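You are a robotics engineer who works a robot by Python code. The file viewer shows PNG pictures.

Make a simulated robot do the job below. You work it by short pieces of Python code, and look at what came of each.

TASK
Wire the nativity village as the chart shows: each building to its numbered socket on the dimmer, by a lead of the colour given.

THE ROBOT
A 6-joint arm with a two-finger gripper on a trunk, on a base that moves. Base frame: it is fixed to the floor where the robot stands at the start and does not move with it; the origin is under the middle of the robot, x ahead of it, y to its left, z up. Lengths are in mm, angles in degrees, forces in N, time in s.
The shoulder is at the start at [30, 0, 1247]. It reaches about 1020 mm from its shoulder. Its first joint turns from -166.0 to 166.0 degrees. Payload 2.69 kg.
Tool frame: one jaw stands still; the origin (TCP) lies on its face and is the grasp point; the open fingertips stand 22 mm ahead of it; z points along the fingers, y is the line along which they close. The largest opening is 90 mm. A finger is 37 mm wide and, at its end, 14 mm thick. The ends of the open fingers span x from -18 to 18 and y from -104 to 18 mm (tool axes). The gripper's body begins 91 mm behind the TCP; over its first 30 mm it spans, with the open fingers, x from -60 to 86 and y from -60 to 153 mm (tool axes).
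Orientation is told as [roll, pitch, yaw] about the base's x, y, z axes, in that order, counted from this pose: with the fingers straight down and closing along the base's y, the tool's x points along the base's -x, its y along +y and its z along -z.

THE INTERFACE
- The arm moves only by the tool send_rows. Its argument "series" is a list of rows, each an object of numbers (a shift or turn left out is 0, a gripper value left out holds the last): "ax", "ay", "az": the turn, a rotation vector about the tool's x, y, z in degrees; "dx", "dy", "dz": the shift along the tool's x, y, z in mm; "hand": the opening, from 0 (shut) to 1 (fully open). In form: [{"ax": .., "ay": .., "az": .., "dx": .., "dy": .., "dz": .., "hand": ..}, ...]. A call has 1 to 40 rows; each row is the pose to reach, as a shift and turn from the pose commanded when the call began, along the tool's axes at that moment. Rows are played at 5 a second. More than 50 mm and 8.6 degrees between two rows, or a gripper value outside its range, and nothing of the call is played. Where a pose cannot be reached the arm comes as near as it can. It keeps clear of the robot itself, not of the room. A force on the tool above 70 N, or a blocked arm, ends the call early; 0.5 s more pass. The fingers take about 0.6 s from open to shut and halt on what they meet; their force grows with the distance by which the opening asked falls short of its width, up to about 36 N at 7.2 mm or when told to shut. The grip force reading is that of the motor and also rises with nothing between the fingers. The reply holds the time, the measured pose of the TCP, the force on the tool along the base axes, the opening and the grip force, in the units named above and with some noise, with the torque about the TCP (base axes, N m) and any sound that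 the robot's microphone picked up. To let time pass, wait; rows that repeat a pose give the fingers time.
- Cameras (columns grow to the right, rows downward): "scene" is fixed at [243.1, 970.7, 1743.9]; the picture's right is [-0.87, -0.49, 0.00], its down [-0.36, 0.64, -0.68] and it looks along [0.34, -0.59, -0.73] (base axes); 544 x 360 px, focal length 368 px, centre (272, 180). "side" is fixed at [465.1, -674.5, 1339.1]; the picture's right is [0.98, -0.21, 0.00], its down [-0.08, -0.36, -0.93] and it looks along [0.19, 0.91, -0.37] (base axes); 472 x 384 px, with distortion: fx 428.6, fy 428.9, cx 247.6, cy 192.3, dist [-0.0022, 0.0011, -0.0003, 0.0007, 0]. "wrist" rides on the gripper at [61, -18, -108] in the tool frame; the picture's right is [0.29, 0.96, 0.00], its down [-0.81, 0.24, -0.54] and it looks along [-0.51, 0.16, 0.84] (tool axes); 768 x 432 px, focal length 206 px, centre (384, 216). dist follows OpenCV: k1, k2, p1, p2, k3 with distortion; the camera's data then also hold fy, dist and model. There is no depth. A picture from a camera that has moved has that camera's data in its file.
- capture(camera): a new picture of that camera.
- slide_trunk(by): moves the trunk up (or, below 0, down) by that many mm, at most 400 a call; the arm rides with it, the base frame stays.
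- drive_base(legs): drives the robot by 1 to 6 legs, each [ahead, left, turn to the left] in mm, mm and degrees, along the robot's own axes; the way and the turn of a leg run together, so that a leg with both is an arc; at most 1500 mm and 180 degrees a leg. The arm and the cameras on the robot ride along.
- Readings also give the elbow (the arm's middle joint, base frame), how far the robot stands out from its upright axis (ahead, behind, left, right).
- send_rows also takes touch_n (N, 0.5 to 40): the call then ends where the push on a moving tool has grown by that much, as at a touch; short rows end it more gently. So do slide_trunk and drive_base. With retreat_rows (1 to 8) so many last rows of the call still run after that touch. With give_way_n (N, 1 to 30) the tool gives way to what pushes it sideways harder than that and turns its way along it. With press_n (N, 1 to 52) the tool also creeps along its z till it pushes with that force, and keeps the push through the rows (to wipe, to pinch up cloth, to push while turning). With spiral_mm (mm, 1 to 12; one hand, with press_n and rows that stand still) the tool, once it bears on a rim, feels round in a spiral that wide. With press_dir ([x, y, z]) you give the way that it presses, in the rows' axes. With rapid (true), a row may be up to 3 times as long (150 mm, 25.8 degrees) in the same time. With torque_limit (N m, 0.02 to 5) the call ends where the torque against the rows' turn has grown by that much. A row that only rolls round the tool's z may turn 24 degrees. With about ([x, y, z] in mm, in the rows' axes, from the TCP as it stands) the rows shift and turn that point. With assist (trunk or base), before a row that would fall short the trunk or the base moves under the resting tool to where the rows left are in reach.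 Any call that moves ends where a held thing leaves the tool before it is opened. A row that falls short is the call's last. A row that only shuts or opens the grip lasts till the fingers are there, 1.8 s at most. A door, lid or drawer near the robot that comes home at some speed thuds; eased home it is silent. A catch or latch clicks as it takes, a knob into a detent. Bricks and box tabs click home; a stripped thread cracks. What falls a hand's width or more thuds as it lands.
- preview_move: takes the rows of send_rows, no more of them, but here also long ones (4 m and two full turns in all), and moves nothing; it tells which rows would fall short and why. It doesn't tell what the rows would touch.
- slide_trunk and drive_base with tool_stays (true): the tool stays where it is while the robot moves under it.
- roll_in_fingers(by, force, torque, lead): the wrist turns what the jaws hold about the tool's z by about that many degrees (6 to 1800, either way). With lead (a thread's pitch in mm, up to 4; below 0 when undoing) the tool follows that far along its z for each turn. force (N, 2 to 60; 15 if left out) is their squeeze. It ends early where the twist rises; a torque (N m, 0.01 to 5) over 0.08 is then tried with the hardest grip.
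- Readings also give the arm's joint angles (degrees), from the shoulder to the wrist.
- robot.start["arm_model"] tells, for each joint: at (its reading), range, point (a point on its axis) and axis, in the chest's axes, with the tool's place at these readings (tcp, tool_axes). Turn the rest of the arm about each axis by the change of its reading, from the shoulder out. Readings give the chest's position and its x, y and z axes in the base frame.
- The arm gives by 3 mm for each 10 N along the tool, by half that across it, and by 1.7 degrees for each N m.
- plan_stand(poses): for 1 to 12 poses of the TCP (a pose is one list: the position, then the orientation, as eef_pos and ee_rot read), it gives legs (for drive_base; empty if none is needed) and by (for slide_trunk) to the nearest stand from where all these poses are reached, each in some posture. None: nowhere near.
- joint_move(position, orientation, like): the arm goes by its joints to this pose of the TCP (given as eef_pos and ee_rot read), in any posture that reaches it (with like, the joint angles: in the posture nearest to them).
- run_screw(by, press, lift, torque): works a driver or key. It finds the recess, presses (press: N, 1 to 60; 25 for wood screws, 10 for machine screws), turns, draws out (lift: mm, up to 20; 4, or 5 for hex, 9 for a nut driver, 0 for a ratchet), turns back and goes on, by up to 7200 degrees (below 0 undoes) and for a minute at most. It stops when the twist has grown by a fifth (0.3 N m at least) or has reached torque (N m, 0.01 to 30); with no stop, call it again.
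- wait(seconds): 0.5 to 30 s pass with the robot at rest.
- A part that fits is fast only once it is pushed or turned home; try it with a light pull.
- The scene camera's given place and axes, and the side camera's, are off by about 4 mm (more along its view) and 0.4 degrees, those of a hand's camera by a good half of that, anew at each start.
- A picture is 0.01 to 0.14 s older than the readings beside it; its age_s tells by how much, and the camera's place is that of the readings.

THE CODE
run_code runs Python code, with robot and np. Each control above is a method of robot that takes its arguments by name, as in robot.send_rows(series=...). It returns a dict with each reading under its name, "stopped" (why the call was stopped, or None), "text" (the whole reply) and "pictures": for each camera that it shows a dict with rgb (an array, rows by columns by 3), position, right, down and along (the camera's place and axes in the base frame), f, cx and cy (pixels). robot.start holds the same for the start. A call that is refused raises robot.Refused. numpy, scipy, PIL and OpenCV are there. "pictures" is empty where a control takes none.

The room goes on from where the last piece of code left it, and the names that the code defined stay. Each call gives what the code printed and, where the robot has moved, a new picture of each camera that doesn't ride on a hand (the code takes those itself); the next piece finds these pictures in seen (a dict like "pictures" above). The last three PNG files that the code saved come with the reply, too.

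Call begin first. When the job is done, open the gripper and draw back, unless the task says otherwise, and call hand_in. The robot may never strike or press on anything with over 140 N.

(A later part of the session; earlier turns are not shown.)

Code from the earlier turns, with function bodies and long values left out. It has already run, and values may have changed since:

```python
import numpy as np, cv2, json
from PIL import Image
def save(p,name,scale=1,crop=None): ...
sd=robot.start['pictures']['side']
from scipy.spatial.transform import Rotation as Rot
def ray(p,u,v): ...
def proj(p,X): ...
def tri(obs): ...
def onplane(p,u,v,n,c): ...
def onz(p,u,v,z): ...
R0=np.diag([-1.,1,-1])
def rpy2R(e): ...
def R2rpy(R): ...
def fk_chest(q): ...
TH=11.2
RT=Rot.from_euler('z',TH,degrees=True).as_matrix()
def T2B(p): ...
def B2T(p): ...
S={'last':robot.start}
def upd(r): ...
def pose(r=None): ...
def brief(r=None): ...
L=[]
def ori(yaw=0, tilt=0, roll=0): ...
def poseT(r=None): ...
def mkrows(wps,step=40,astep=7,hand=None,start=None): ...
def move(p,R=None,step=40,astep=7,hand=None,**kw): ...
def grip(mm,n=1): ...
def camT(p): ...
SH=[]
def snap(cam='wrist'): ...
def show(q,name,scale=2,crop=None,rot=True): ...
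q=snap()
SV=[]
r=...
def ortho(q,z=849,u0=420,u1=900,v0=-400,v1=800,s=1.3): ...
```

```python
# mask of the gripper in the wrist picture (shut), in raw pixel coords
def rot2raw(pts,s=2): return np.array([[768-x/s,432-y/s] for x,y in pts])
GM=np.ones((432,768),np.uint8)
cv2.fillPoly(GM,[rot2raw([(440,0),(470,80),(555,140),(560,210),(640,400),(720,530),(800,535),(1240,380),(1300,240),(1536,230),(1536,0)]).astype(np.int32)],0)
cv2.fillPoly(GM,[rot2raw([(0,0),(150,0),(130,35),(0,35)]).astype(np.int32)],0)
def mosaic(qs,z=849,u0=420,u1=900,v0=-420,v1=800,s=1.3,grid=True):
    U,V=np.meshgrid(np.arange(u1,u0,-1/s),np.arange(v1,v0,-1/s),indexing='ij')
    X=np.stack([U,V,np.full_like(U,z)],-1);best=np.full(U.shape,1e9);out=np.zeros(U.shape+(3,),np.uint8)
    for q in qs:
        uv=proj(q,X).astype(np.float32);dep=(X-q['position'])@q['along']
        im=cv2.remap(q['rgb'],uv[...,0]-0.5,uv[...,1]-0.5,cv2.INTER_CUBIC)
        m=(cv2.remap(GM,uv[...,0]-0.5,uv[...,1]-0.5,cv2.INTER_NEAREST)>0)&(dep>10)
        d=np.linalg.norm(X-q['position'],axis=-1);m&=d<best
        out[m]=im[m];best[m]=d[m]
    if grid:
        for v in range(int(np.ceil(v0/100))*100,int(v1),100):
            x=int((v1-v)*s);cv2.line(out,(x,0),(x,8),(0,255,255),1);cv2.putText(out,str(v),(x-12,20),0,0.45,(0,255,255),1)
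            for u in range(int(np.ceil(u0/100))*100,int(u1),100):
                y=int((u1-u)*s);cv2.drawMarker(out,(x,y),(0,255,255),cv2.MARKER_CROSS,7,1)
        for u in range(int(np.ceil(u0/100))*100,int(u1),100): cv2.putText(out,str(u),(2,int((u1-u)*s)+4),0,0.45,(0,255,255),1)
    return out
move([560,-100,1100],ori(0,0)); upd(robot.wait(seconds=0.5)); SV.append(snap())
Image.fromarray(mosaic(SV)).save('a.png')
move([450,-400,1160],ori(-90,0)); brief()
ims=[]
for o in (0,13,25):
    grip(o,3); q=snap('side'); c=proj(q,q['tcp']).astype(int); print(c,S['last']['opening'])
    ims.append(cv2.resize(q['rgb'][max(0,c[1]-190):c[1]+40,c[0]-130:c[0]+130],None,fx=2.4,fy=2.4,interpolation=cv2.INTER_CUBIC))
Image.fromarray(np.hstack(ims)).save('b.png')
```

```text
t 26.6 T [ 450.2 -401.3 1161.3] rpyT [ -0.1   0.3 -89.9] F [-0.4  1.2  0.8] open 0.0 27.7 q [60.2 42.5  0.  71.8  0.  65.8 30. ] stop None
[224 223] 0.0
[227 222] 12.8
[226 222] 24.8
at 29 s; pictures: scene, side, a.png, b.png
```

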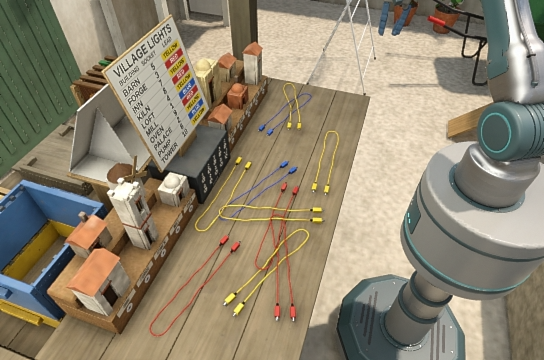

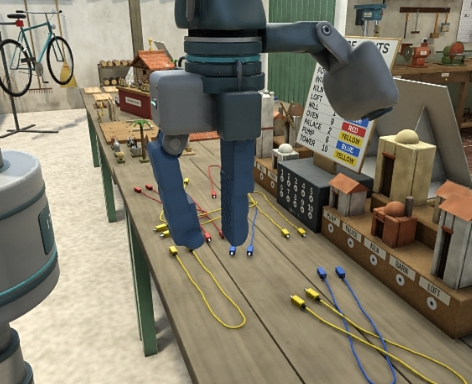

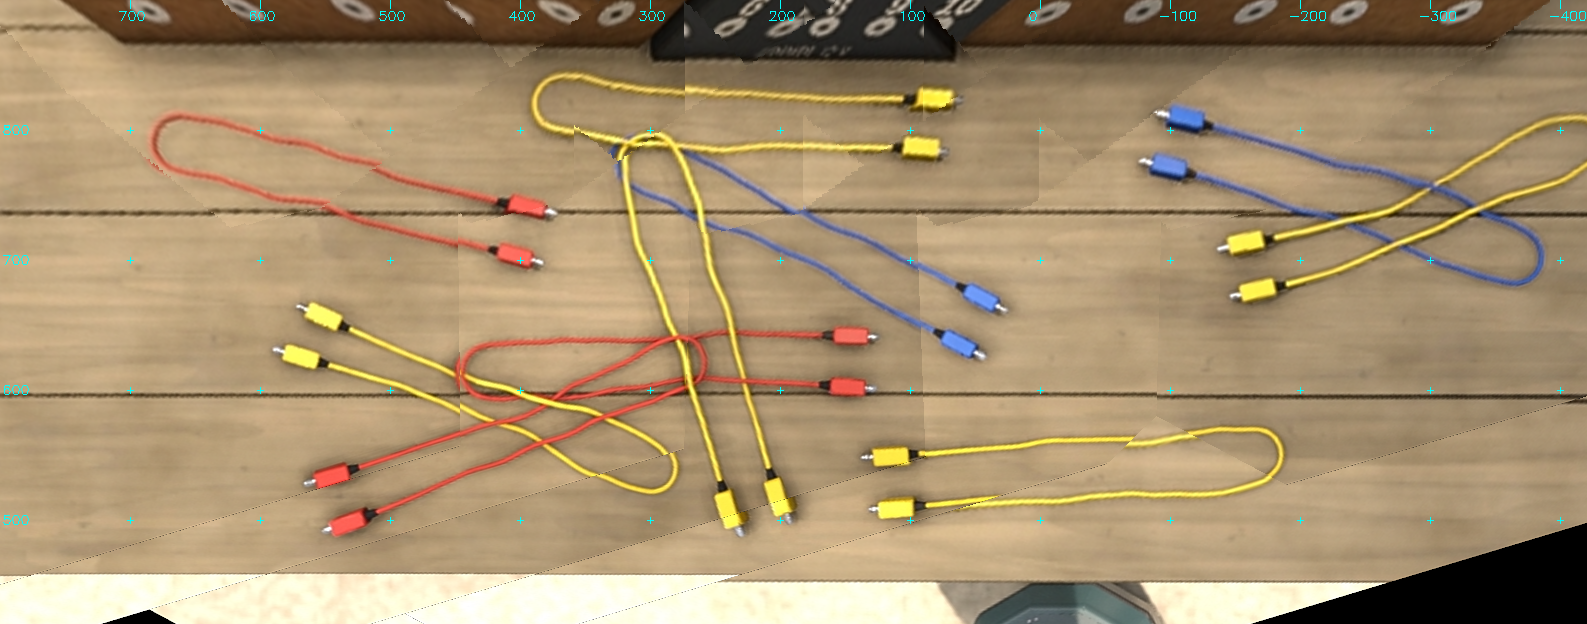

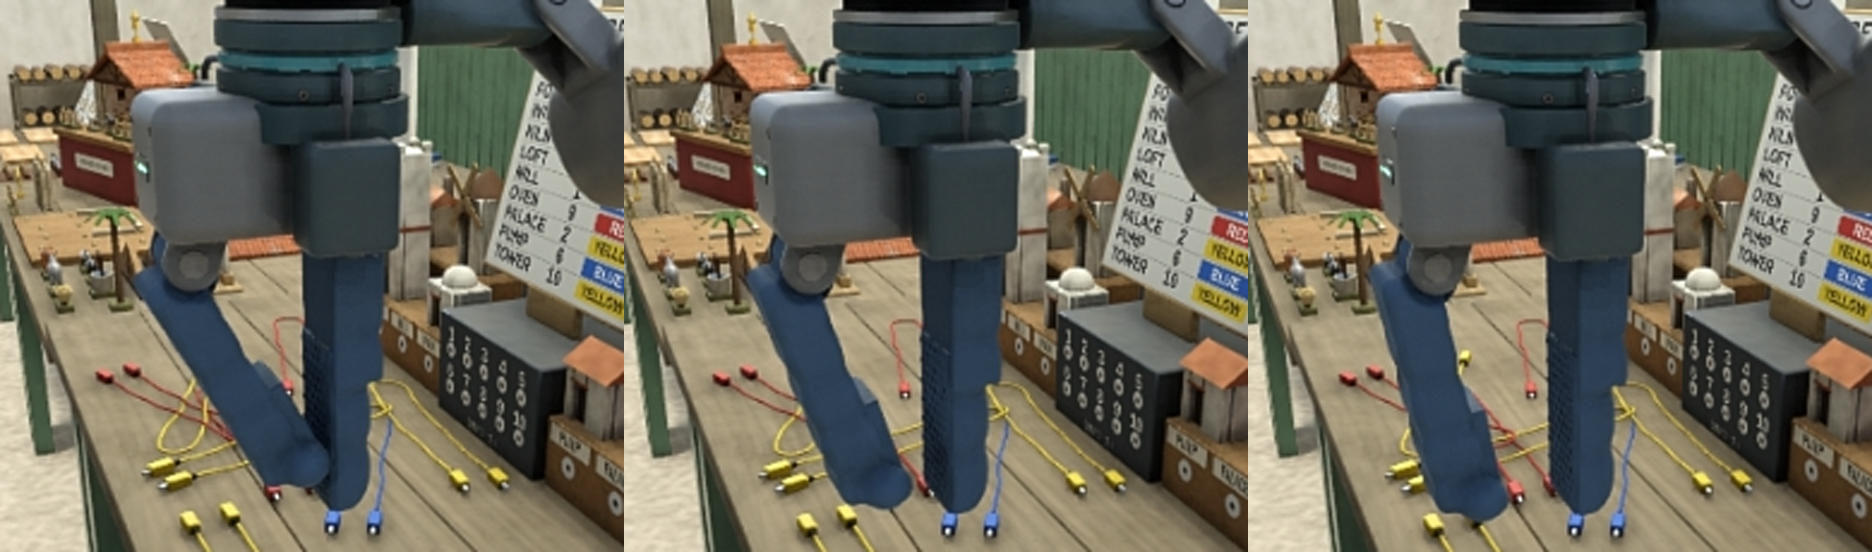

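```python
sdT=camT(sd)
C=sdT['position']+sdT['along']*300+sdT['down']*45
def toolview(q,axes,name,half=(130,130),zr=(-170,40),s=4):
    # resample picture on the tool plane spanned by axis a (horizontal) and z
    a,off=axes
    A,Z=np.meshgrid(np.arange(-half[0],half[1],1/s),np.arange(zr[0],zr[1],1/s))
    P=np.zeros(A.shape+(3,));P[...,a]=A;P[...,2]=Z;P[...,1-a]=off
    uv=proj(q,q['tcp']+P@q['R'].T).astype(np.float32)
    im=cv2.remap(q['rgb'],uv[...,0]-0.5,uv[...,1]-0.5,cv2.INTER_CUBIC)
    im=np.clip((im/255.)**0.7*255,0,255).astype(np.uint8)
    for x in range(-120,121,20):
        for z in range(-160,41,20):
            cv2.drawMarker(im,(int((x+half[0])*s),int((z-zr[0])*s)),(255,0,0) if x==0 and z==0 else (0,255,0),cv2.MARKER_CROSS,7,1)
    if name: Image.fromarray(im).save(name)
    return im
zt=sdT['down'];
Ra=np.stack([sdT['along'],np.cross(zt,sdT['along']),zt],1)  # tool x away from the camera
grip(15,2)
move(C,Ra);upd(robot.wait(seconds=0.5));brief();qa=snap('side');toolview(qa,(1,0),'a.png',(100,160))
Rb=Ra@Rot.from_euler('z',-90,degrees=True).as_matrix()
print(R2rpy(Rb))
move(C,Rb);upd(robot.wait(seconds=0.5));brief();qb=snap('side');toolview(qb,(0,-22),'b.png')
Rc=Ra@Rot.from_euler('z',90,degrees=True).as_matrix()
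move(C,Ra);move(C,Rc);upd(robot.wait(seconds=0.5));brief();qc=snap('side');toolview(qc,(0,5),'c.png')
```

```text
t 32.3 T [ 427.  -509.2 1186.6] rpyT [   0.3  -21.6 -113.3] F [ 0.1 -0.3 -0.2] open 14.8 0.1 q [ 60.7  46.6   0.   62.6 -19.9  58.4  61.5] stop None
[-21.6  -0.  -23.1]
t 35.8 T [ 429.6 -511.3 1186.4] rpyT [-21.8   0.2 -23. ] F [ 0.4  0.6 -0.3] open 14.8 0.1 q [ 60.4  47.1   0.   61.6 -20.3  59.3 -28.5] stop None
t 42.2 T [ 426.9 -511.9 1188.1] rpyT [ 21.6  -0.1 157.1] F [-0.3 -0.3 -0.4] open 14.8 0.0 q [ 60.7  46.7   0.   62.2 -19.9  58.8 151.1] stop None
at 42 s; pictures: scene, side, a.png, b.png, c.png
```

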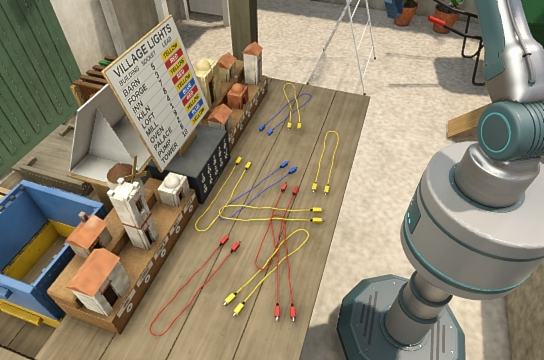

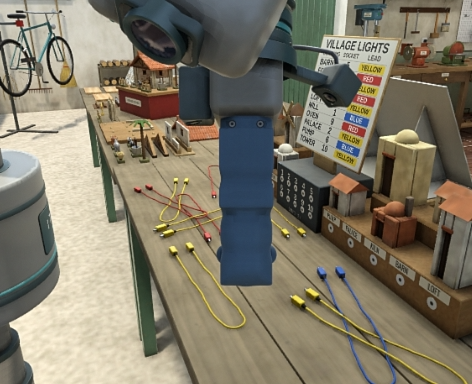

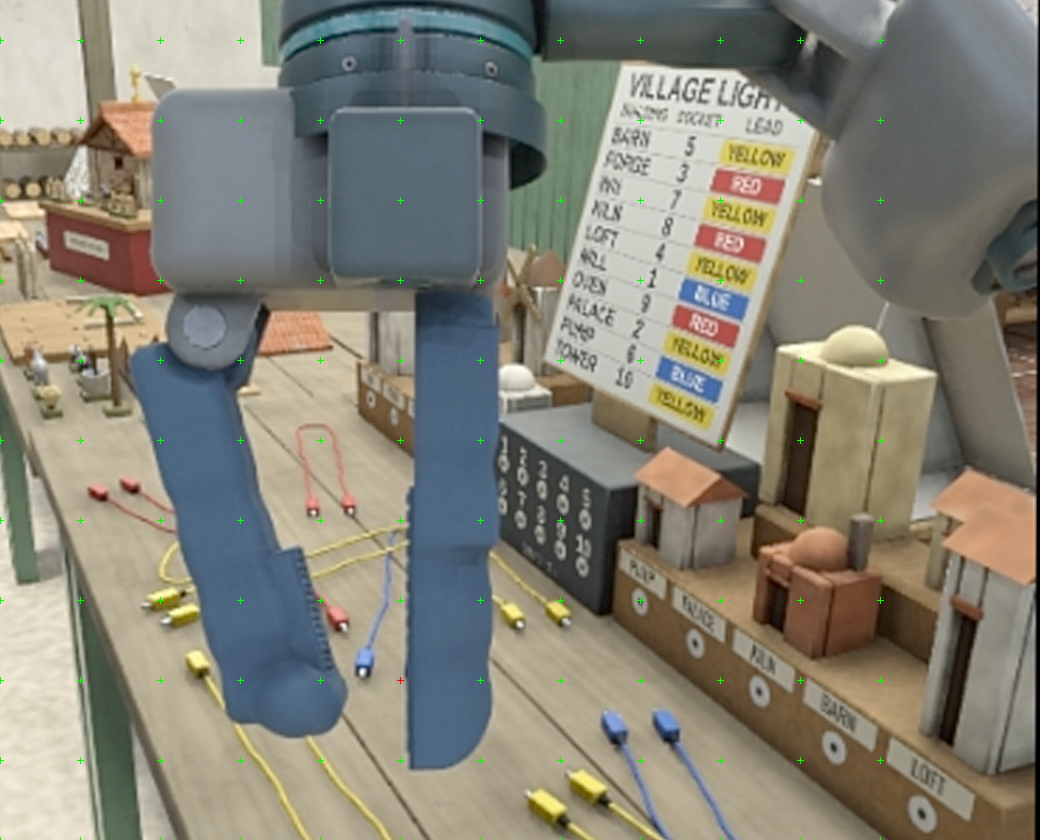

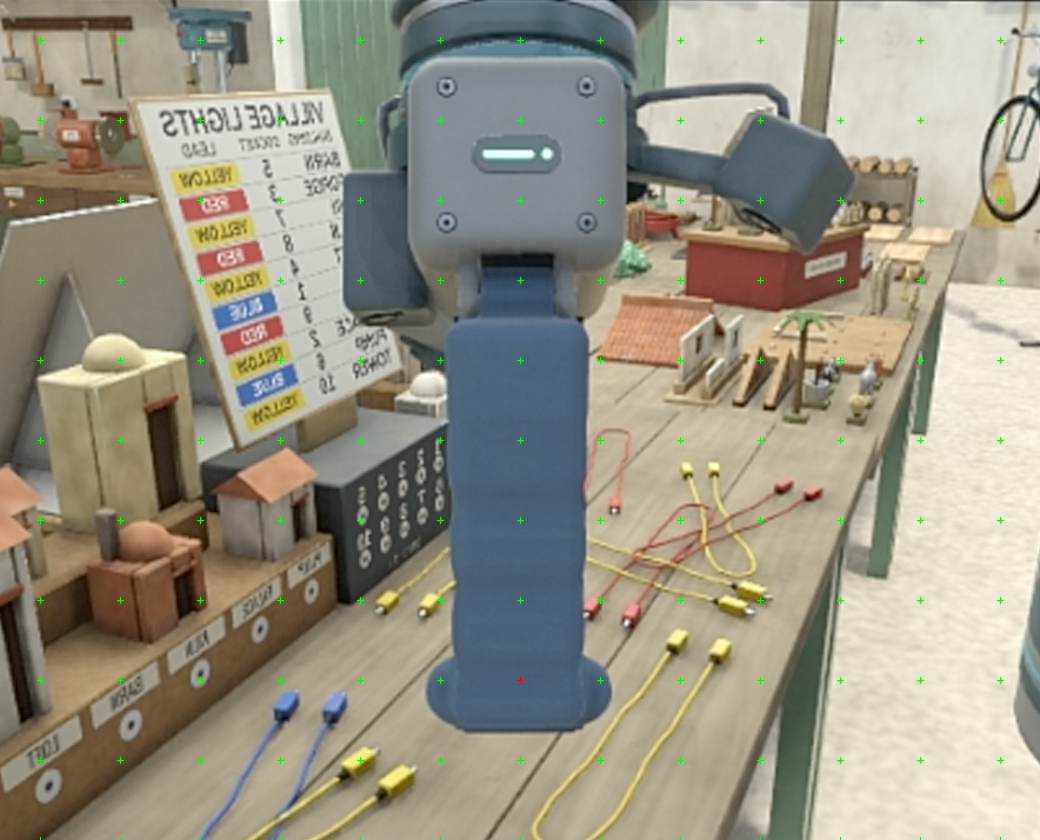

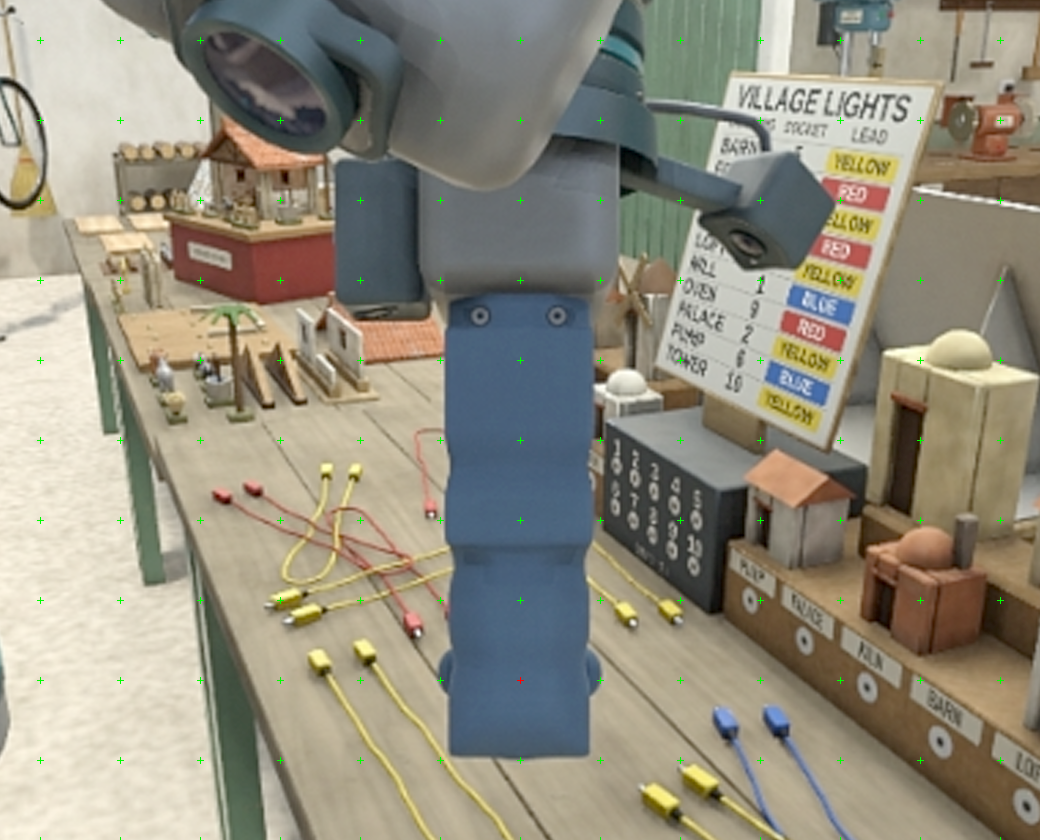

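```python
move(C,Ra); move([560,-150,1100],ori(-30,0))
def goto(p,R=None,tol=0.4,n=3,**kw):
    R=poseT()[1] if R is None else R
    r=move(p,R,**kw)
    for i in range(n):
        if r['stopped']: break
        pm,Rm=poseT()
        if np.linalg.norm(pm-p)<tol and np.degrees(Rot.from_matrix(Rm.T@R).magnitude())<0.25: break
        r=upd(robot.send_rows(series=mkrows([(p,R)])*2))
    return r
grip(40)
CS=[]
for p,R in [([560,115,930],ori(0,0)),([580,75,900],ori(0,0)),([530,135,900],ori(90,0)),([530,105,910],ori(90,25))]:
    goto(p,R);upd(robot.wait(seconds=0.5));brief();CS.append(snap())
show(CS[1],'a.png');show(CS[2],'b.png');show(CS[3],'c.png')
```

```text
t 55.3 T [562.1 116.3 930.3] rpyT [0.  0.  0.1] F [ 0.4 -0.5  0.2] open 39.7 0.0 q [  7.7  42.4   0.  122.   -0.4  15.4  -7.1] stop None
t 59.0 T [580.4  74.8 900.7] rpyT [ 0.1 -0.3  0.2] F [-0.3  0.4  0.4] open 39.7 0.0 q [ 12.4  47.9   0.  116.3   0.7  15.4 -13. ] stop None
t 64.4 T [530.9 135.5 900.8] rpyT [-0.1  0.2 90.2] F [ 0.4  0.2 -0.7] open 39.7 0.0 q [  5.4  45.3   0.  126.2  -1.1   8.2 -94.2] stop None
t 68.0 T [528.7 104.9 909.2] rpyT [  0.2 -24.6  90.1] F [-0.1  0.7 -0.3] open 39.7 0.2 q [  22.4   48.3    0.   120.4   49.3   30.5 -159.3] stop None
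at 68 s; pictures: scene, side, a.png, b.png, c.png
```

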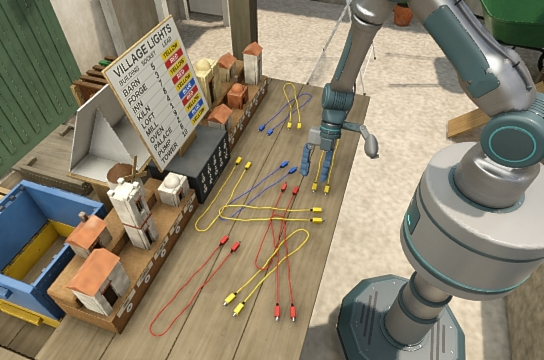

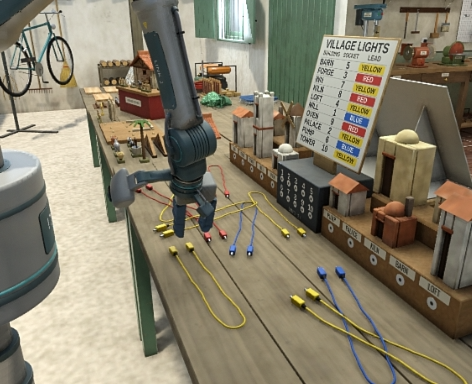

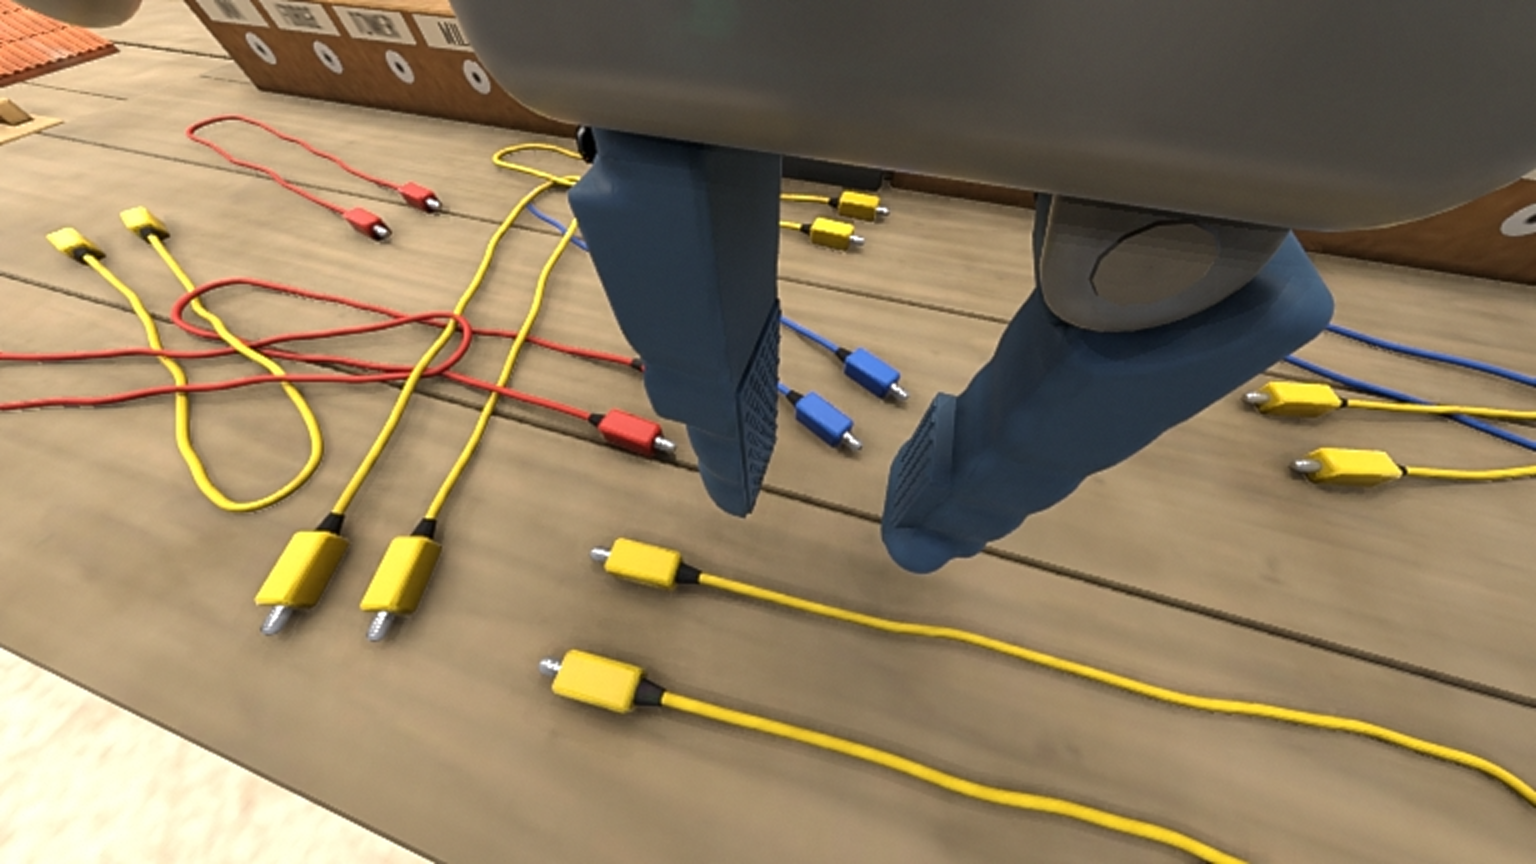

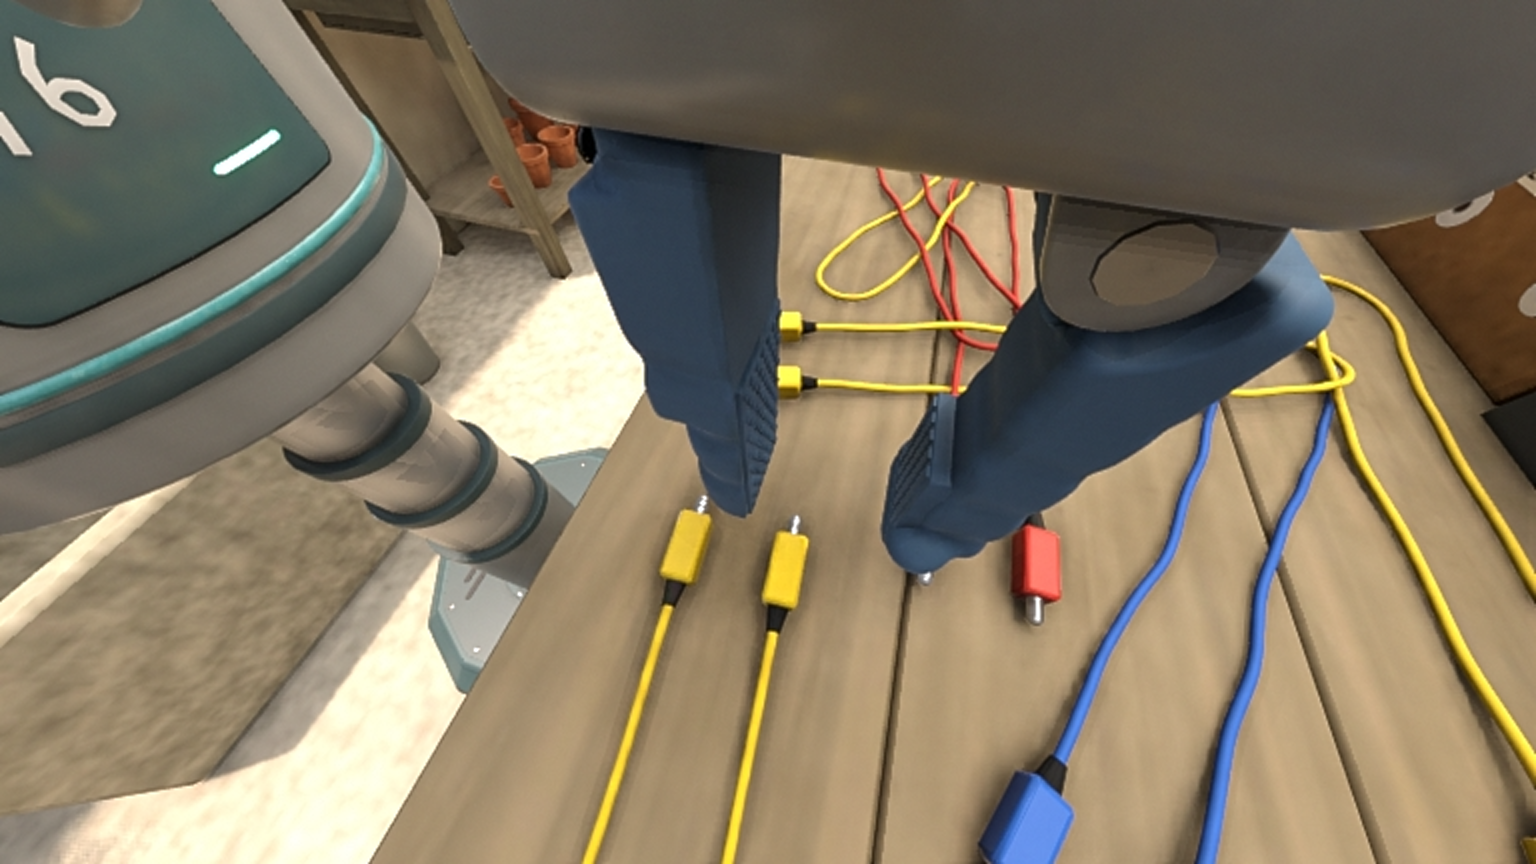

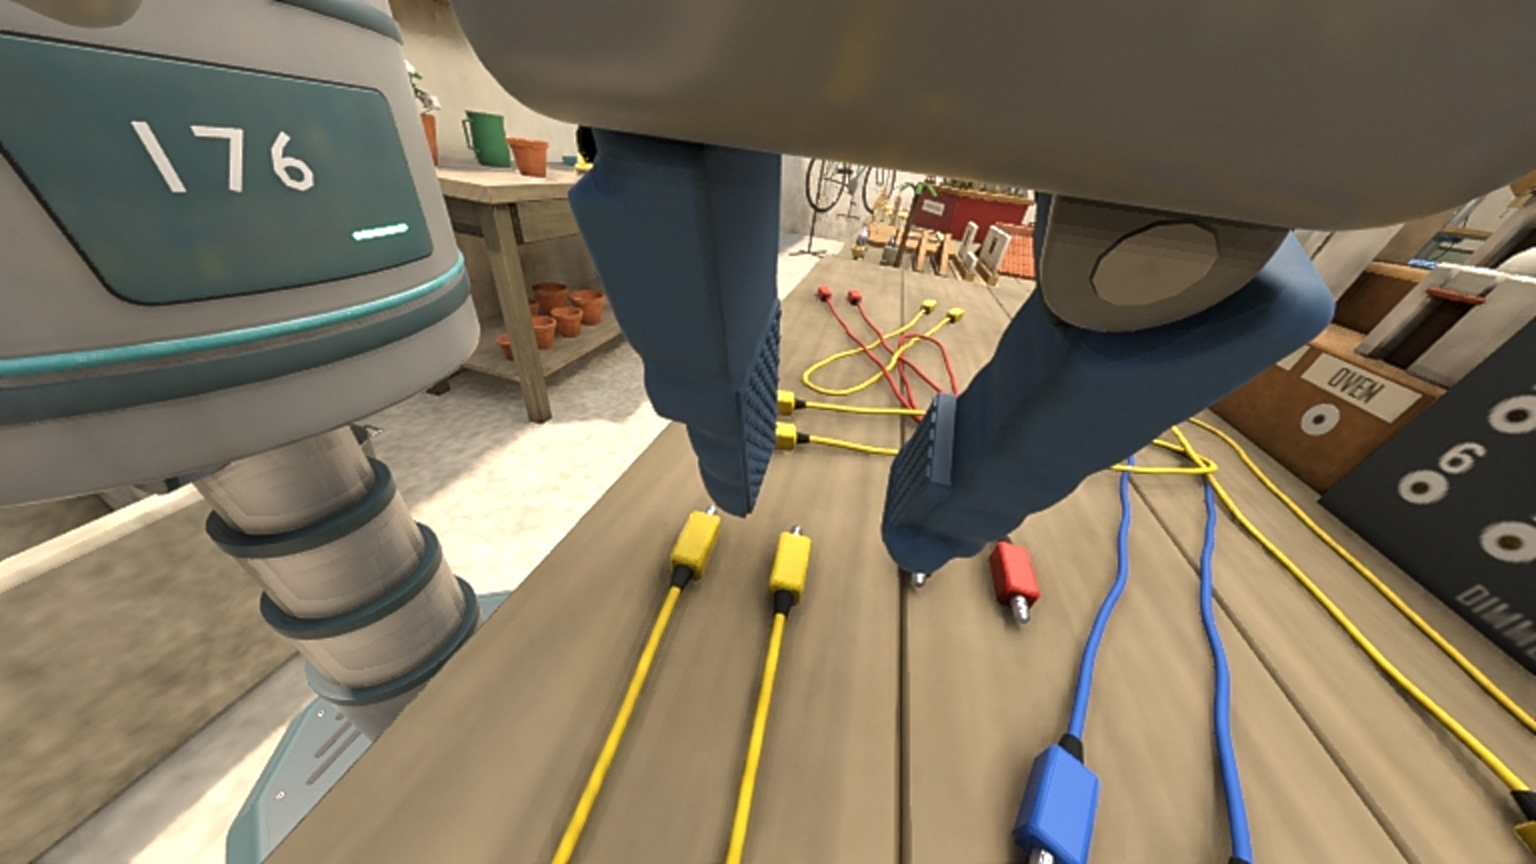

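```python
goto([580,105,1000],ori(30,0))
from scipy.optimize import least_squares
from scipy.spatial import ConvexHull
from scipy import ndimage as ndi
def colmap(rgb,c):
    f=rgb.astype(np.float32);R,G,B=f[...,0],f[...,1],f[...,2]
    if c=='y': s=((np.minimum(R,G*1.25)-B)/(np.maximum(R,G)+15)-0.36)/(0.68-0.36)
    if c=='r': s=((R-np.maximum(G,B))/(R+15)-0.17)/(0.58-0.17)
    if c=='b': s=((B-R)/(np.maximum(B,R)+15)+0.25)/(0.5+0.25)
    return np.clip(s,0,1)
def boxpts(d,ch=1.2):
    P=[]
    for sx in(-1,1):
        for sy in(-1,1):
            for sz in(-1,1):
                for k in range(3):
                    h=np.array(d)/2-ch;h[k]+=ch;P.append(h*[sx,sy,sz])
    return np.array(P)
def sdpoly(uv,X,Y):
    e=ConvexHull(uv).equations
    return (X[...,None]*e[:,0]+Y[...,None]*e[:,1]+e[:,2]).max(-1)
# plug list: name -> colour,(u,v),yaw of the pin
def m2t(x,y): return np.array([900-y/1.3,800-x/1.3])
PL0={'R1a':('r',(527,207),(555,214)),'R1b':('r',(514,255),(542,262)),
'Y1a':('y',(936,99),(962,100)),'Y1b':('y',(921,148),(948,150)),
'B1a':('b',(982,297),(1005,309)),'B1b':('b',(960,344),(984,355)),
'R2a':('r',(850,336),(877,337)),'R2b':('r',(847,387),(874,388)),
'Y2a':('y',(322,316),(298,306)),'Y2b':('y',(301,357),(275,350)),
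'R3a':('r',(332,475),(306,483)),'R3b':('r',(349,522),(324,531)),
'Y3a':('y',(730,507),(738,533)),'Y3b':('y',(779,496),(786,522)),
'Y4a':('y',(890,456),(863,457)),'Y4b':('y',(896,508),(870,510)),
'B2a':('b',(1186,120),(1157,113)),'B2b':('b',(1169,167),(1141,161)),
'Y5a':('y',(1246,242),(1219,247)),'Y5b':('y',(1258,290),(1231,296))}
PL={}
for k,(c,a,b) in PL0.items():
    a=m2t(*a);b=m2t(*b);PL[k]=dict(c=c,p=np.array([a[0],a[1],853.]),yaw=np.degrees(np.arctan2(b[1]-a[1],b[0]-a[0])))
def Rz(a): return Rot.from_euler('z',a,degrees=True).as_matrix()
def sil_res(q,cm,P,roi):
    X,Y,m=roi
    sd_=sdpoly(proj(q,P),X,Y)
    return (np.clip(0.5-sd_/1.6,0,1)-m)
def mkroi(q,cm,P,pad=5,mask=None):
    uv=proj(q,P);x0,y0=np.maximum(np.floor(uv.min(0)-pad).astype(int),0);x1,y1=np.minimum(np.ceil(uv.max(0)+pad).astype(int),q['rgb'].shape[1::-1])
    X,Y=np.meshgrid(np.arange(x0,x1)+0.5,np.arange(y0,y1)+0.5);m=cm[y0:y1,x0:x1]
    k=sdpoly(uv,X,Y)<pad
    if mask is not None: k&=mask[y0:y1,x0:x1]>0
    return X[k],Y[k],m[k]
for name,views in (('Y4a',CS),('Y4b',CS[:2]+CS[2:]),('Y3b',CS[:2]),('R2a',CS[2:])):
    pl=PL[name];cms=[colmap(q['rgb'],pl['c']) for q in views]
    x=np.r_[pl['p'],pl['yaw'],26,14,12,np.zeros(2*len(views))]
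    def PP(x): return boxpts(x[4:7])@Rz(x[3]).T+x[:3]
    def QQ(x,i): q=dict(views[i]);q['cx']+=x[7+2*i];q['cy']+=x[8+2*i];return q
    for it in range(4):
        rois=[mkroi(QQ(x,i),cms[i],PP(x),8 if it==0 else 4) for i in range(len(views))]
        s=least_squares(lambda x:np.concatenate([sil_res(QQ(x,i),None,PP(x),rois[i]) for i in range(len(views))]+[x[7:]*0.15]),x,diff_step=None,x_scale=1.0);x=s.x
    print(name,x,s.cost)
ims=[]
for q,n in ((CS[1],'Y4b'),(CS[1],'Y3b'),(CS[2],'Y4a'),(CS[2],'R2a')):
    c=proj(q,PL[n]['p']).astype(int);ims.append(cv2.resize(q['rgb'][c[1]-45:c[1]+45,c[0]-45:c[0]+45],None,fx=5,fy=5,interpolation=cv2.INTER_CUBIC))
Image.fromarray(np.hstack(ims)).save('a.png')
```

```text
Y4a [543.9 110.3 859.   93.3  25.7  13.5   4.8   1.2   1.5  -3.   -0.5  -1.2   1.4   1.7  -3.4] 33.579342748422306
Y4b [508.8 110.5 851.2  93.7  26.8  14.2   4.4  -0.6  -1.5  -2.1  -4.1   3.5   1.1   4.9   1.2] 50.018455964642534
Y3b [ 516.7  198.9  846.9 -162.5   26.7   13.    12.     0.9    1.4   -0.3   -1.3] 37.52702044066717
R2a [628.8 138.6 858.4 -92.5  24.1  12.9   8.7  -1.4   1.5  -0.6  -3.5] 60.79083547457886
at 72 s; pictures: scene, side, a.png
```

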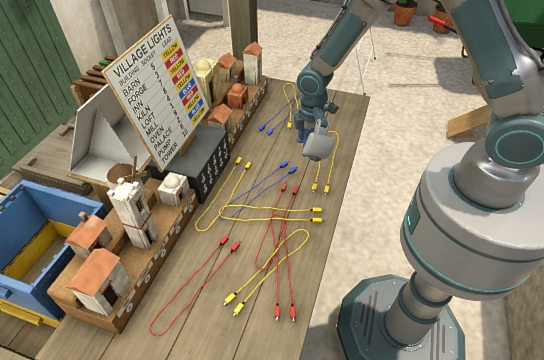

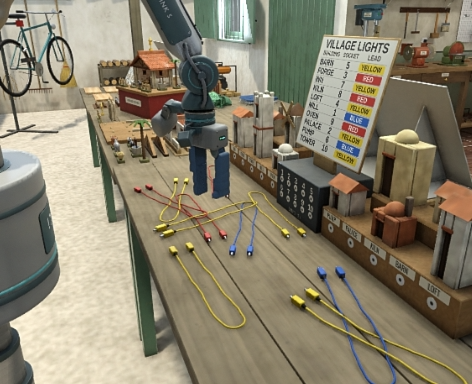

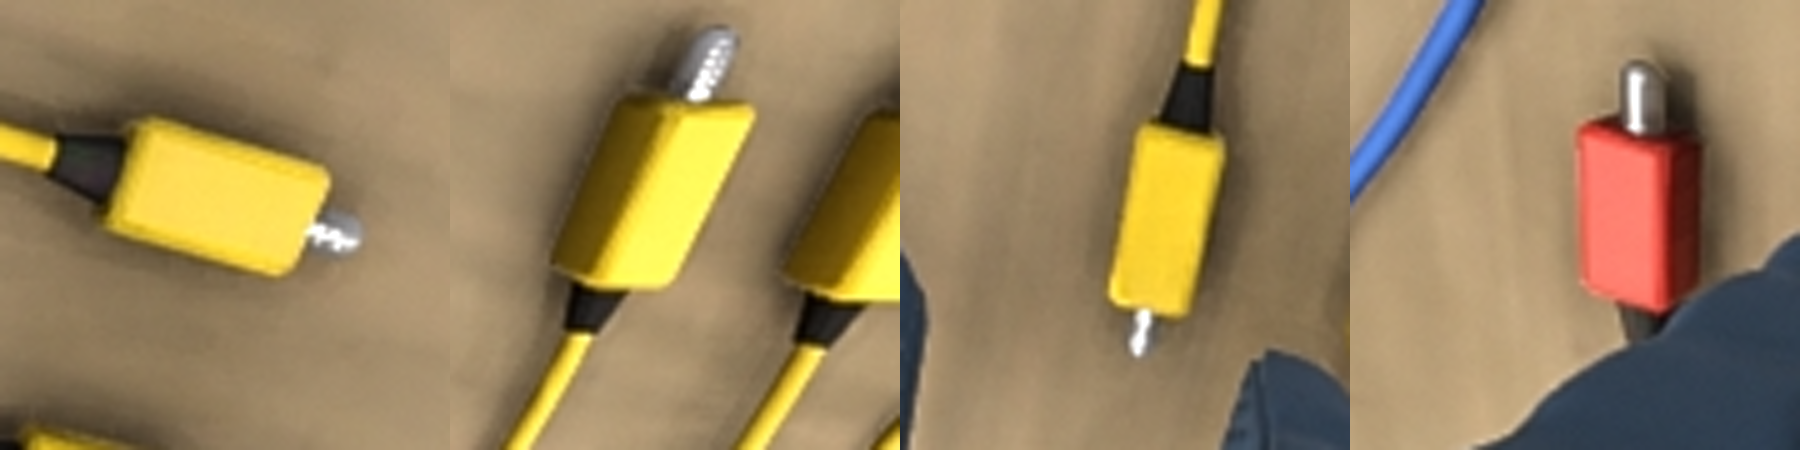

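```python
DIM=np.array([25.,13,13])
def gmask(q):
    f=q['rgb'].astype(int)
    return GM
def blob(q,c,uv,rad=14):
    cm=colmap(q['rgb'],c);lab,n=ndi.label(ndi.binary_opening(cm>0.5,np.ones((3,3))))
    best=None
    for i in range(1,n+1):
        m=lab==i;a=m.sum()
        if a<25: continue
        ys,xs=np.nonzero(m);cc=np.array([xs.mean()+.5,ys.mean()+.5]);d=np.linalg.norm(cc-uv)
        if d<rad and (best is None or d<best[0]): best=(d,m,a)
    if best is None: return None
    m=ndi.binary_dilation(best[1],iterations=1);ys,xs=np.nonzero(m);wt=cm[m]
    if xs.min()==0 or ys.min()==0 or xs.max()==767 or ys.max()==431: return None
    return np.array([(xs+.5)@wt,(ys+.5)@wt])/wt.sum(),wt.sum()
def modelc(q,p,yaw):
    uv=proj(q,boxpts(DIM)@Rz(yaw).T+p);h=uv[ConvexHull(uv).vertices].astype(np.float32);M=cv2.moments(h)
    return np.array([M['m10'],M['m01']])/M['m00'],M['m00']
OB=[]
VIEWS=SV+CS
for i,q in enumerate(VIEWS):
    for k,pl in PL.items():
        if (pl['p']-q['position'])@q['along']<30 or np.linalg.norm(pl['p']-q['position'])>450: continue
        c,a=modelc(q,pl['p'],pl['yaw'])
        if not(0<c[0]<768 and 0<c[1]<432): continue
        b=blob(q,pl['c'],c,9)
        if b is not None and 0.78<b[1]/a<1.25: OB.append((i,k,b[0]-(c-proj(q,pl['p'])),b[1]/a))
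print(len(OB),np.mean([o[3] for o in OB]))
def fixcam(q,x):
    R=q['R'];dR=R@Rot.from_rotvec(np.radians(x[3:6])).as_matrix()@R.T
    o=dict(q);o['position']=q['position']+R@x[:3]
    for k in('right','down','along'):o[k]=dR@q[k]
    return o
names=list(PL)
def res(x):
    qs=[fixcam(q,x[:6]) for q in VIEWS];P=x[7:].reshape(-1,2)
    return np.concatenate([proj(qs[i],np.r_[P[names.index(k)],x[6]])-c for i,k,c,_ in OB]+[x[:3]*0.1,x[3:6]*0.5])
x0=np.r_[np.zeros(6),853,np.concatenate([PL[k]['p'][:2] for k in names])]
print('before',np.std(res(x0)))
s=least_squares(res,x0,loss='soft_l1');print(np.round(s.x[:7],2).tolist(),np.std(s.fun))
rr=s.fun[:-6].reshape(-1,2)
for i in range(len(VIEWS)):
    m=[j for j,o in enumerate(OB) if o[0]==i];print(i,len(m),rr[m].mean(0),rr[m].std(0), (VIEWS[i]['position']-VIEWS[i]['tcp'])@VIEWS[i]['R'])
```

```text
51 0.94793874
before 2.7733253500530446
[0.79, 0.68, -4.15, 0.37, 0.6, 0.2, 848.69] 0.4092370738626132
0 3 [-0.2  0.6] [0.2 0.4] [  60.9  -18.5 -107.7]
1 5 [0.1 0.1] [0.1 0.3] [  61.9  -18.8 -108.7]
2 7 [-0.  -0.6] [0.4 0.3] [  59.1  -17.6 -108.9]
3 12 [0.1 0. ] [0.2 0.3] [  60.7  -18.3 -107.9]
4 4 [-0.3  0.4] [0.1 0.3] [  60.1  -18.4 -108.3]
5 2 [-0.3 -0.3] [0. 0.] [  60.   -18.6 -108.5]
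6 8 [ 0.1 -0.5] [0.1 0.2] [  62.   -19.8 -107.9]
7 7 [0.  0.7] [0.2 0.3] [  61.1  -20.1 -106.7]
8 2 [0.2 0.1] [0.1 0.2] [  61.4  -18.4 -107.4]
9 1 [-0.4 -0.3] [0. 0.] [  60.7  -18.3 -109.2]
at 72 s; pictures: none, as the robot has not moved
```

```python
move([600,105,930],ori(0,0)); 
def trk(q): return np.array([blob(q,'y',proj(q,PL[k]['p']),14)[0] for k in('Y4a','Y3b')]).ravel()
r=robot.capture(camera='wrist');print(r.keys())
np.set_printoptions(precision=2)
for i,row in enumerate([None,None,{},{},{},{'dx':1},{'dx':1},{'dx':1},{'dx':-1},{'dx':-1},{'dx':-1},{'dy':1},{'dy':1},{'dy':-1},{'dy':-1},{'dy':10},{'dy':-10},{'dy':-10},{'dy':10}]):
    r=upd(robot.wait(seconds=0.5) if row is None else robot.send_rows(series=[row or {'dx':0.}]))
    q=snap();print(row,q['tcp'],R2rpy(q['R']),q['position'],trk(q),r['joint angles'],r['chest position'])
np.set_printoptions(precision=1)
```

```text
dict_keys(['stopped', 'text', 'taken', 'pictures'])
None [599.42 105.07 930.7 ] [0.3 0.  0.3] [ 537.61   84.79 1037.  ] [412.24 109.81 524.48 104.05] [8.6, 44.7, 0.0, 114.9, 0.9, 20.3, -9.5] [56.1, 187.7, 1245.9]
None [597.21 105.21 930.2 ] [0.3 0.  0.3] [ 537.61   84.79 1037.1 ] [412.24 109.81 524.17 104.04] [8.6, 44.7, 0.0, 114.9, 0.9, 20.3, -9.5] [56.1, 187.7, 1245.9]
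{} [597.31 105.19 930.2 ] [0.3 0.  0.3] [ 537.61   84.79 1037.1 ] [412.25 109.82 524.34 104.13] [8.6, 44.7, 0.0, 114.9, 0.9, 20.3, -9.5] [56.1, 187.7, 1245.9]
{} [597.31 105.19 930.2 ] [0.3 0.  0.3] [ 537.61   84.79 1037.1 ] [412.25 109.82 524.34 104.17] [8.6, 44.7, 0.0, 114.9, 0.9, 20.3, -9.5] [56.1, 187.7, 1245.9]
{} [597.21 105.21 930.2 ] [0.3 0.  0.3] [ 537.61   84.79 1037.1 ] [412.24 109.83 524.31 104.01] [8.6, 44.7, 0.0, 114.9, 0.9, 20.3, -9.5] [56.1, 187.7, 1245.9]
{'dx': 1} [597.11 105.22 930.1 ] [0.3 0.  0.3] [ 537.51   84.81 1037.  ] [412.15 109.8  523.91 103.96] [8.6, 44.7, 0.0, 114.9, 0.9, 20.2, -9.5] [56.1, 187.7, 1245.9]
{'dx': 1} [596.68 106.13 931.2 ] [0.3 0.  0.3] [ 535.18   84.87 1038.2 ] [411.49 111.61 523.02 106.17] [8.6, 44.6, 0.0, 115.2, 0.9, 20.0, -9.5] [56.1, 187.7, 1245.9]
{'dx': 1} [594.88 104.75 928.7 ] [0.3 0.  0.3] [ 535.04   85.2  1038.3 ] [411.11 113.12 521.87 107.27] [8.6, 44.6, 0.0, 115.4, 1.0, 19.9, -9.6] [56.1, 187.7, 1245.9]
{'dx': -1} [596.76 104.48 930.8 ] [0.3 0.  0.3] [ 535.8    84.95 1038.1 ] [411.97 112.18 523.45 106.41] [8.7, 44.7, 0.0, 115.2, 1.0, 20.0, -9.6] [56.1, 187.7, 1245.9]
{'dx': -1} [596.74 104.38 929.7 ] [0.3 0.  0.3] [ 535.61   84.99 1037.5 ] [411.82 111.31 524.31 105.54] [8.6, 44.7, 0.0, 115.1, 0.9, 20.1, -9.5] [56.1, 187.7, 1245.9]
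{'dx': -1} [597.56 103.4  929.9 ] [0.3 0.  0.3] [ 537.65   84.48 1038.2 ] [412.29 110.06 524.55 104.37] [8.6, 44.7, 0.0, 114.9, 0.9, 20.3, -9.5] [56.1, 187.7, 1245.9]
{'dy': 1} [597.36 105.48 930.2 ] [0.3 0.  0.3] [ 536.39   87.38 1037.9 ] [410.8  108.97 523.26 103.13] [8.4, 44.8, 0.0, 114.9, 0.9, 20.2, -9.3] [56.1, 187.8, 1245.9]
{'dy': 1} [598.34 108.35 929.7 ] [0.3 0.  0.3] [ 537.11   89.99 1037.9 ] [409.04 107.91 521.99 101.76] [8.2, 44.8, 0.0, 114.9, 0.9, 20.2, -9.1] [56.1, 187.9, 1245.9]
{'dy': -1} [597.05 106.97 930.2 ] [0.3 0.  0.3] [ 536.98   87.26 1037.6 ] [411.13 109.36 523.16 103.68] [8.5, 44.6, 0.0, 114.9, 1.0, 20.3, -9.4] [56.0, 187.6, 1245.9]
{'dy': -1} [597.66 105.42 929.6 ] [0.3 0.  0.3] [ 538.57   86.03 1037.1 ] [411.96 109.65 523.9  103.73] [8.5, 44.7, 0.0, 114.9, 0.9, 20.3, -9.5] [56.1, 187.7, 1245.9]
{'dy': 10} [598.39 114.25 931.6 ] [0.3 0.  0.3] [ 538.1   95.5 1039.6] [401.71 104.62 514.75  98.82] [7.4, 44.6, 0.0, 115.0, 0.8, 20.3, -8.2] [56.0, 188.0, 1245.9]
{'dy': -10} [598.33 104.68 930.1 ] [ 0.3 -0.1  0.4] [ 537.13   86.52 1037.5 ] [411.58 109.53 523.43 103.9 ] [8.6, 44.6, 0.0, 114.9, 1.1, 20.3, -9.6] [56.1, 187.6, 1245.9]
{'dy': -10} [597.7   95.32 930.1 ] [ 0.3 -0.1  0.4] [ 537.1    76.03 1037.8 ] [422.72 113.67 533.55 107.94] [9.7, 44.8, 0.0, 114.6, 1.1, 20.4, -10.8] [56.2, 187.3, 1245.9]
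{'dy': 10} [598.81 106.11 929.9 ] [0.4 0.1 0.4] [ 537.98   86.15 1038.5 ] [411.81 109.54 524.03 103.73] [8.5, 44.7, 0.0, 114.9, 0.8, 20.2, -9.3] [56.1, 188.1, 1245.9]
at 83 s; pictures: scene, side
```

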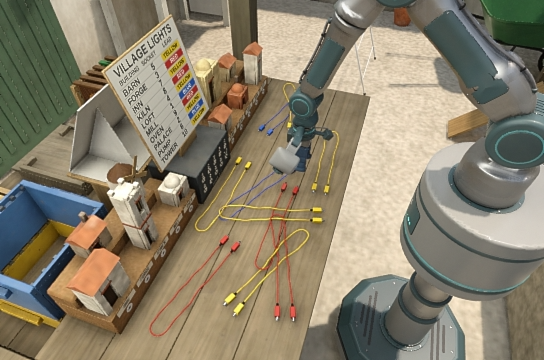

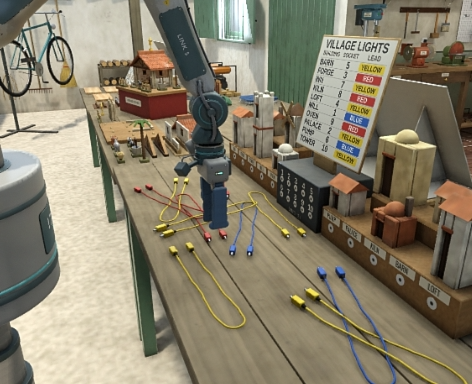

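```python
def ori(yaw=0,tilt=0,roll=0):
    return Rz(yaw)@Rot.from_euler('x',roll,degrees=True).as_matrix()@Rot.from_euler('y',-tilt,degrees=True).as_matrix()@R0
S['cmd']=poseT()
def blend(k=0.3):
    p,R=S['cmd'];pm,Rm=poseT()
    if np.linalg.norm(pm-p)>5 or np.degrees(Rot.from_matrix(R.T@Rm).magnitude())>2: k=1
    S['cmd']=(p+k*(pm-p),R@Rot.from_rotvec(k*Rot.from_matrix(R.T@Rm).as_rotvec()).as_matrix())
def move(p=None,R=None,step=40,astep=7,hand=None,k=0.3,rep=0,**kw):
    p=S['cmd'][0] if p is None else np.array(p,float);R=S['cmd'][1] if R is None else R
    for it in range(8):
        p0,Ra=S['cmd'];rows=mkrows([(p,R)],step,astep,hand,start=S['cmd']);rows+= [rows[-1]]*rep
        r=upd(robot.send_rows(series=rows[:40],**kw));l=rows[:40][-1]
        S['cmd']=(p0+Ra@[l['dx'],l['dy'],l['dz']],Ra@Rot.from_rotvec(np.radians([l['ax'],l['ay'],l['az']])).as_matrix())
        if r['stopped']: S['cmd']=poseT(); break
        if len(rows)<=40: break
    if r['stopped']:
        if 'touch_n' not in kw: print('STOPPED:',r['stopped'])
    elif k: blend(k)
    return r
def rel(d,**kw): return move(S['cmd'][0]+d,**kw)
grip(14)
for tilt,roll in ((0,0),(0,10),(0,20),(0,30),(20,0),(20,15)):
    move([680,-30,890],ori(0,tilt,roll))
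    r=move([680,-30,850],step=1.5,touch_n=3)
    zs=[poseT()[0][2]];r2=upd(robot.wait(seconds=0.5));zs.append(poseT()[0][2]);q=snap();zs.append((q['position']-q['R']@[61,-18.5,-108])[2])
    print(tilt,roll,np.array(zs),B2T(r2['force']),B2T(r2['torque'])*1000,r['stopped'],R2rpy(poseT()[1]))
    rel([0,0,20])
```

```text
0 0 [862.4 862.4 862.4] [1.3 1.4 1.5] [ 35.4 -27.4 -20. ] stopped in row 22: the force on the tool changed by as much as was asked; the commanded pose now lies on the row's line, as far along as the tool got [-0.1 -0.1 -0.2]
0 10 [860.5 860.5 861.4] [1.2 1.9 1.3] [ 25.6 -76.4  30. ] stopped in row 21: the force on the tool changed by as much as was asked; the commanded pose now lies on the row's line, as far along as the tool got [ 9.7  0.2 -0.1]
0 20 [859.9 860.  861.7] [0.8 0.5 1.6] [-82.5  46.9   0. ] stopped in row 22: the force on the tool changed by as much as was asked; the commanded pose now lies on the row's line, as far along as the tool got [20.3 -0.3 -0.1]
0 30 [866.4 864.5 865.4] [-0.4 -0.1  0.4] [-41.2  -2.  -10. ] stopped in row 21: the force on the tool changed by as much as was asked; the commanded pose now lies on the row's line, as far along as the tool got [29.9  0.4 -0.2]
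20 0 [866.8 866.7 866.5] [-0.1  0.6 -0.1] [  5.9 -21.6 -10. ] stopped in row 18: the force on the tool changed by as much as was asked; the commanded pose now lies on the row's line, as far along as the tool got [ -0.1 -20.    0.3]
20 15 [865.7 865.7 863.7] [0.8 0.5 1.3] [27.4 35.4  0. ] stopped in row 20: the force on the tool changed by as much as was asked; the commanded pose now lies on the row's line, as far along as the tool got [ 15.9 -19.   -5.6]
at 127 s; pictures: scene, side
```

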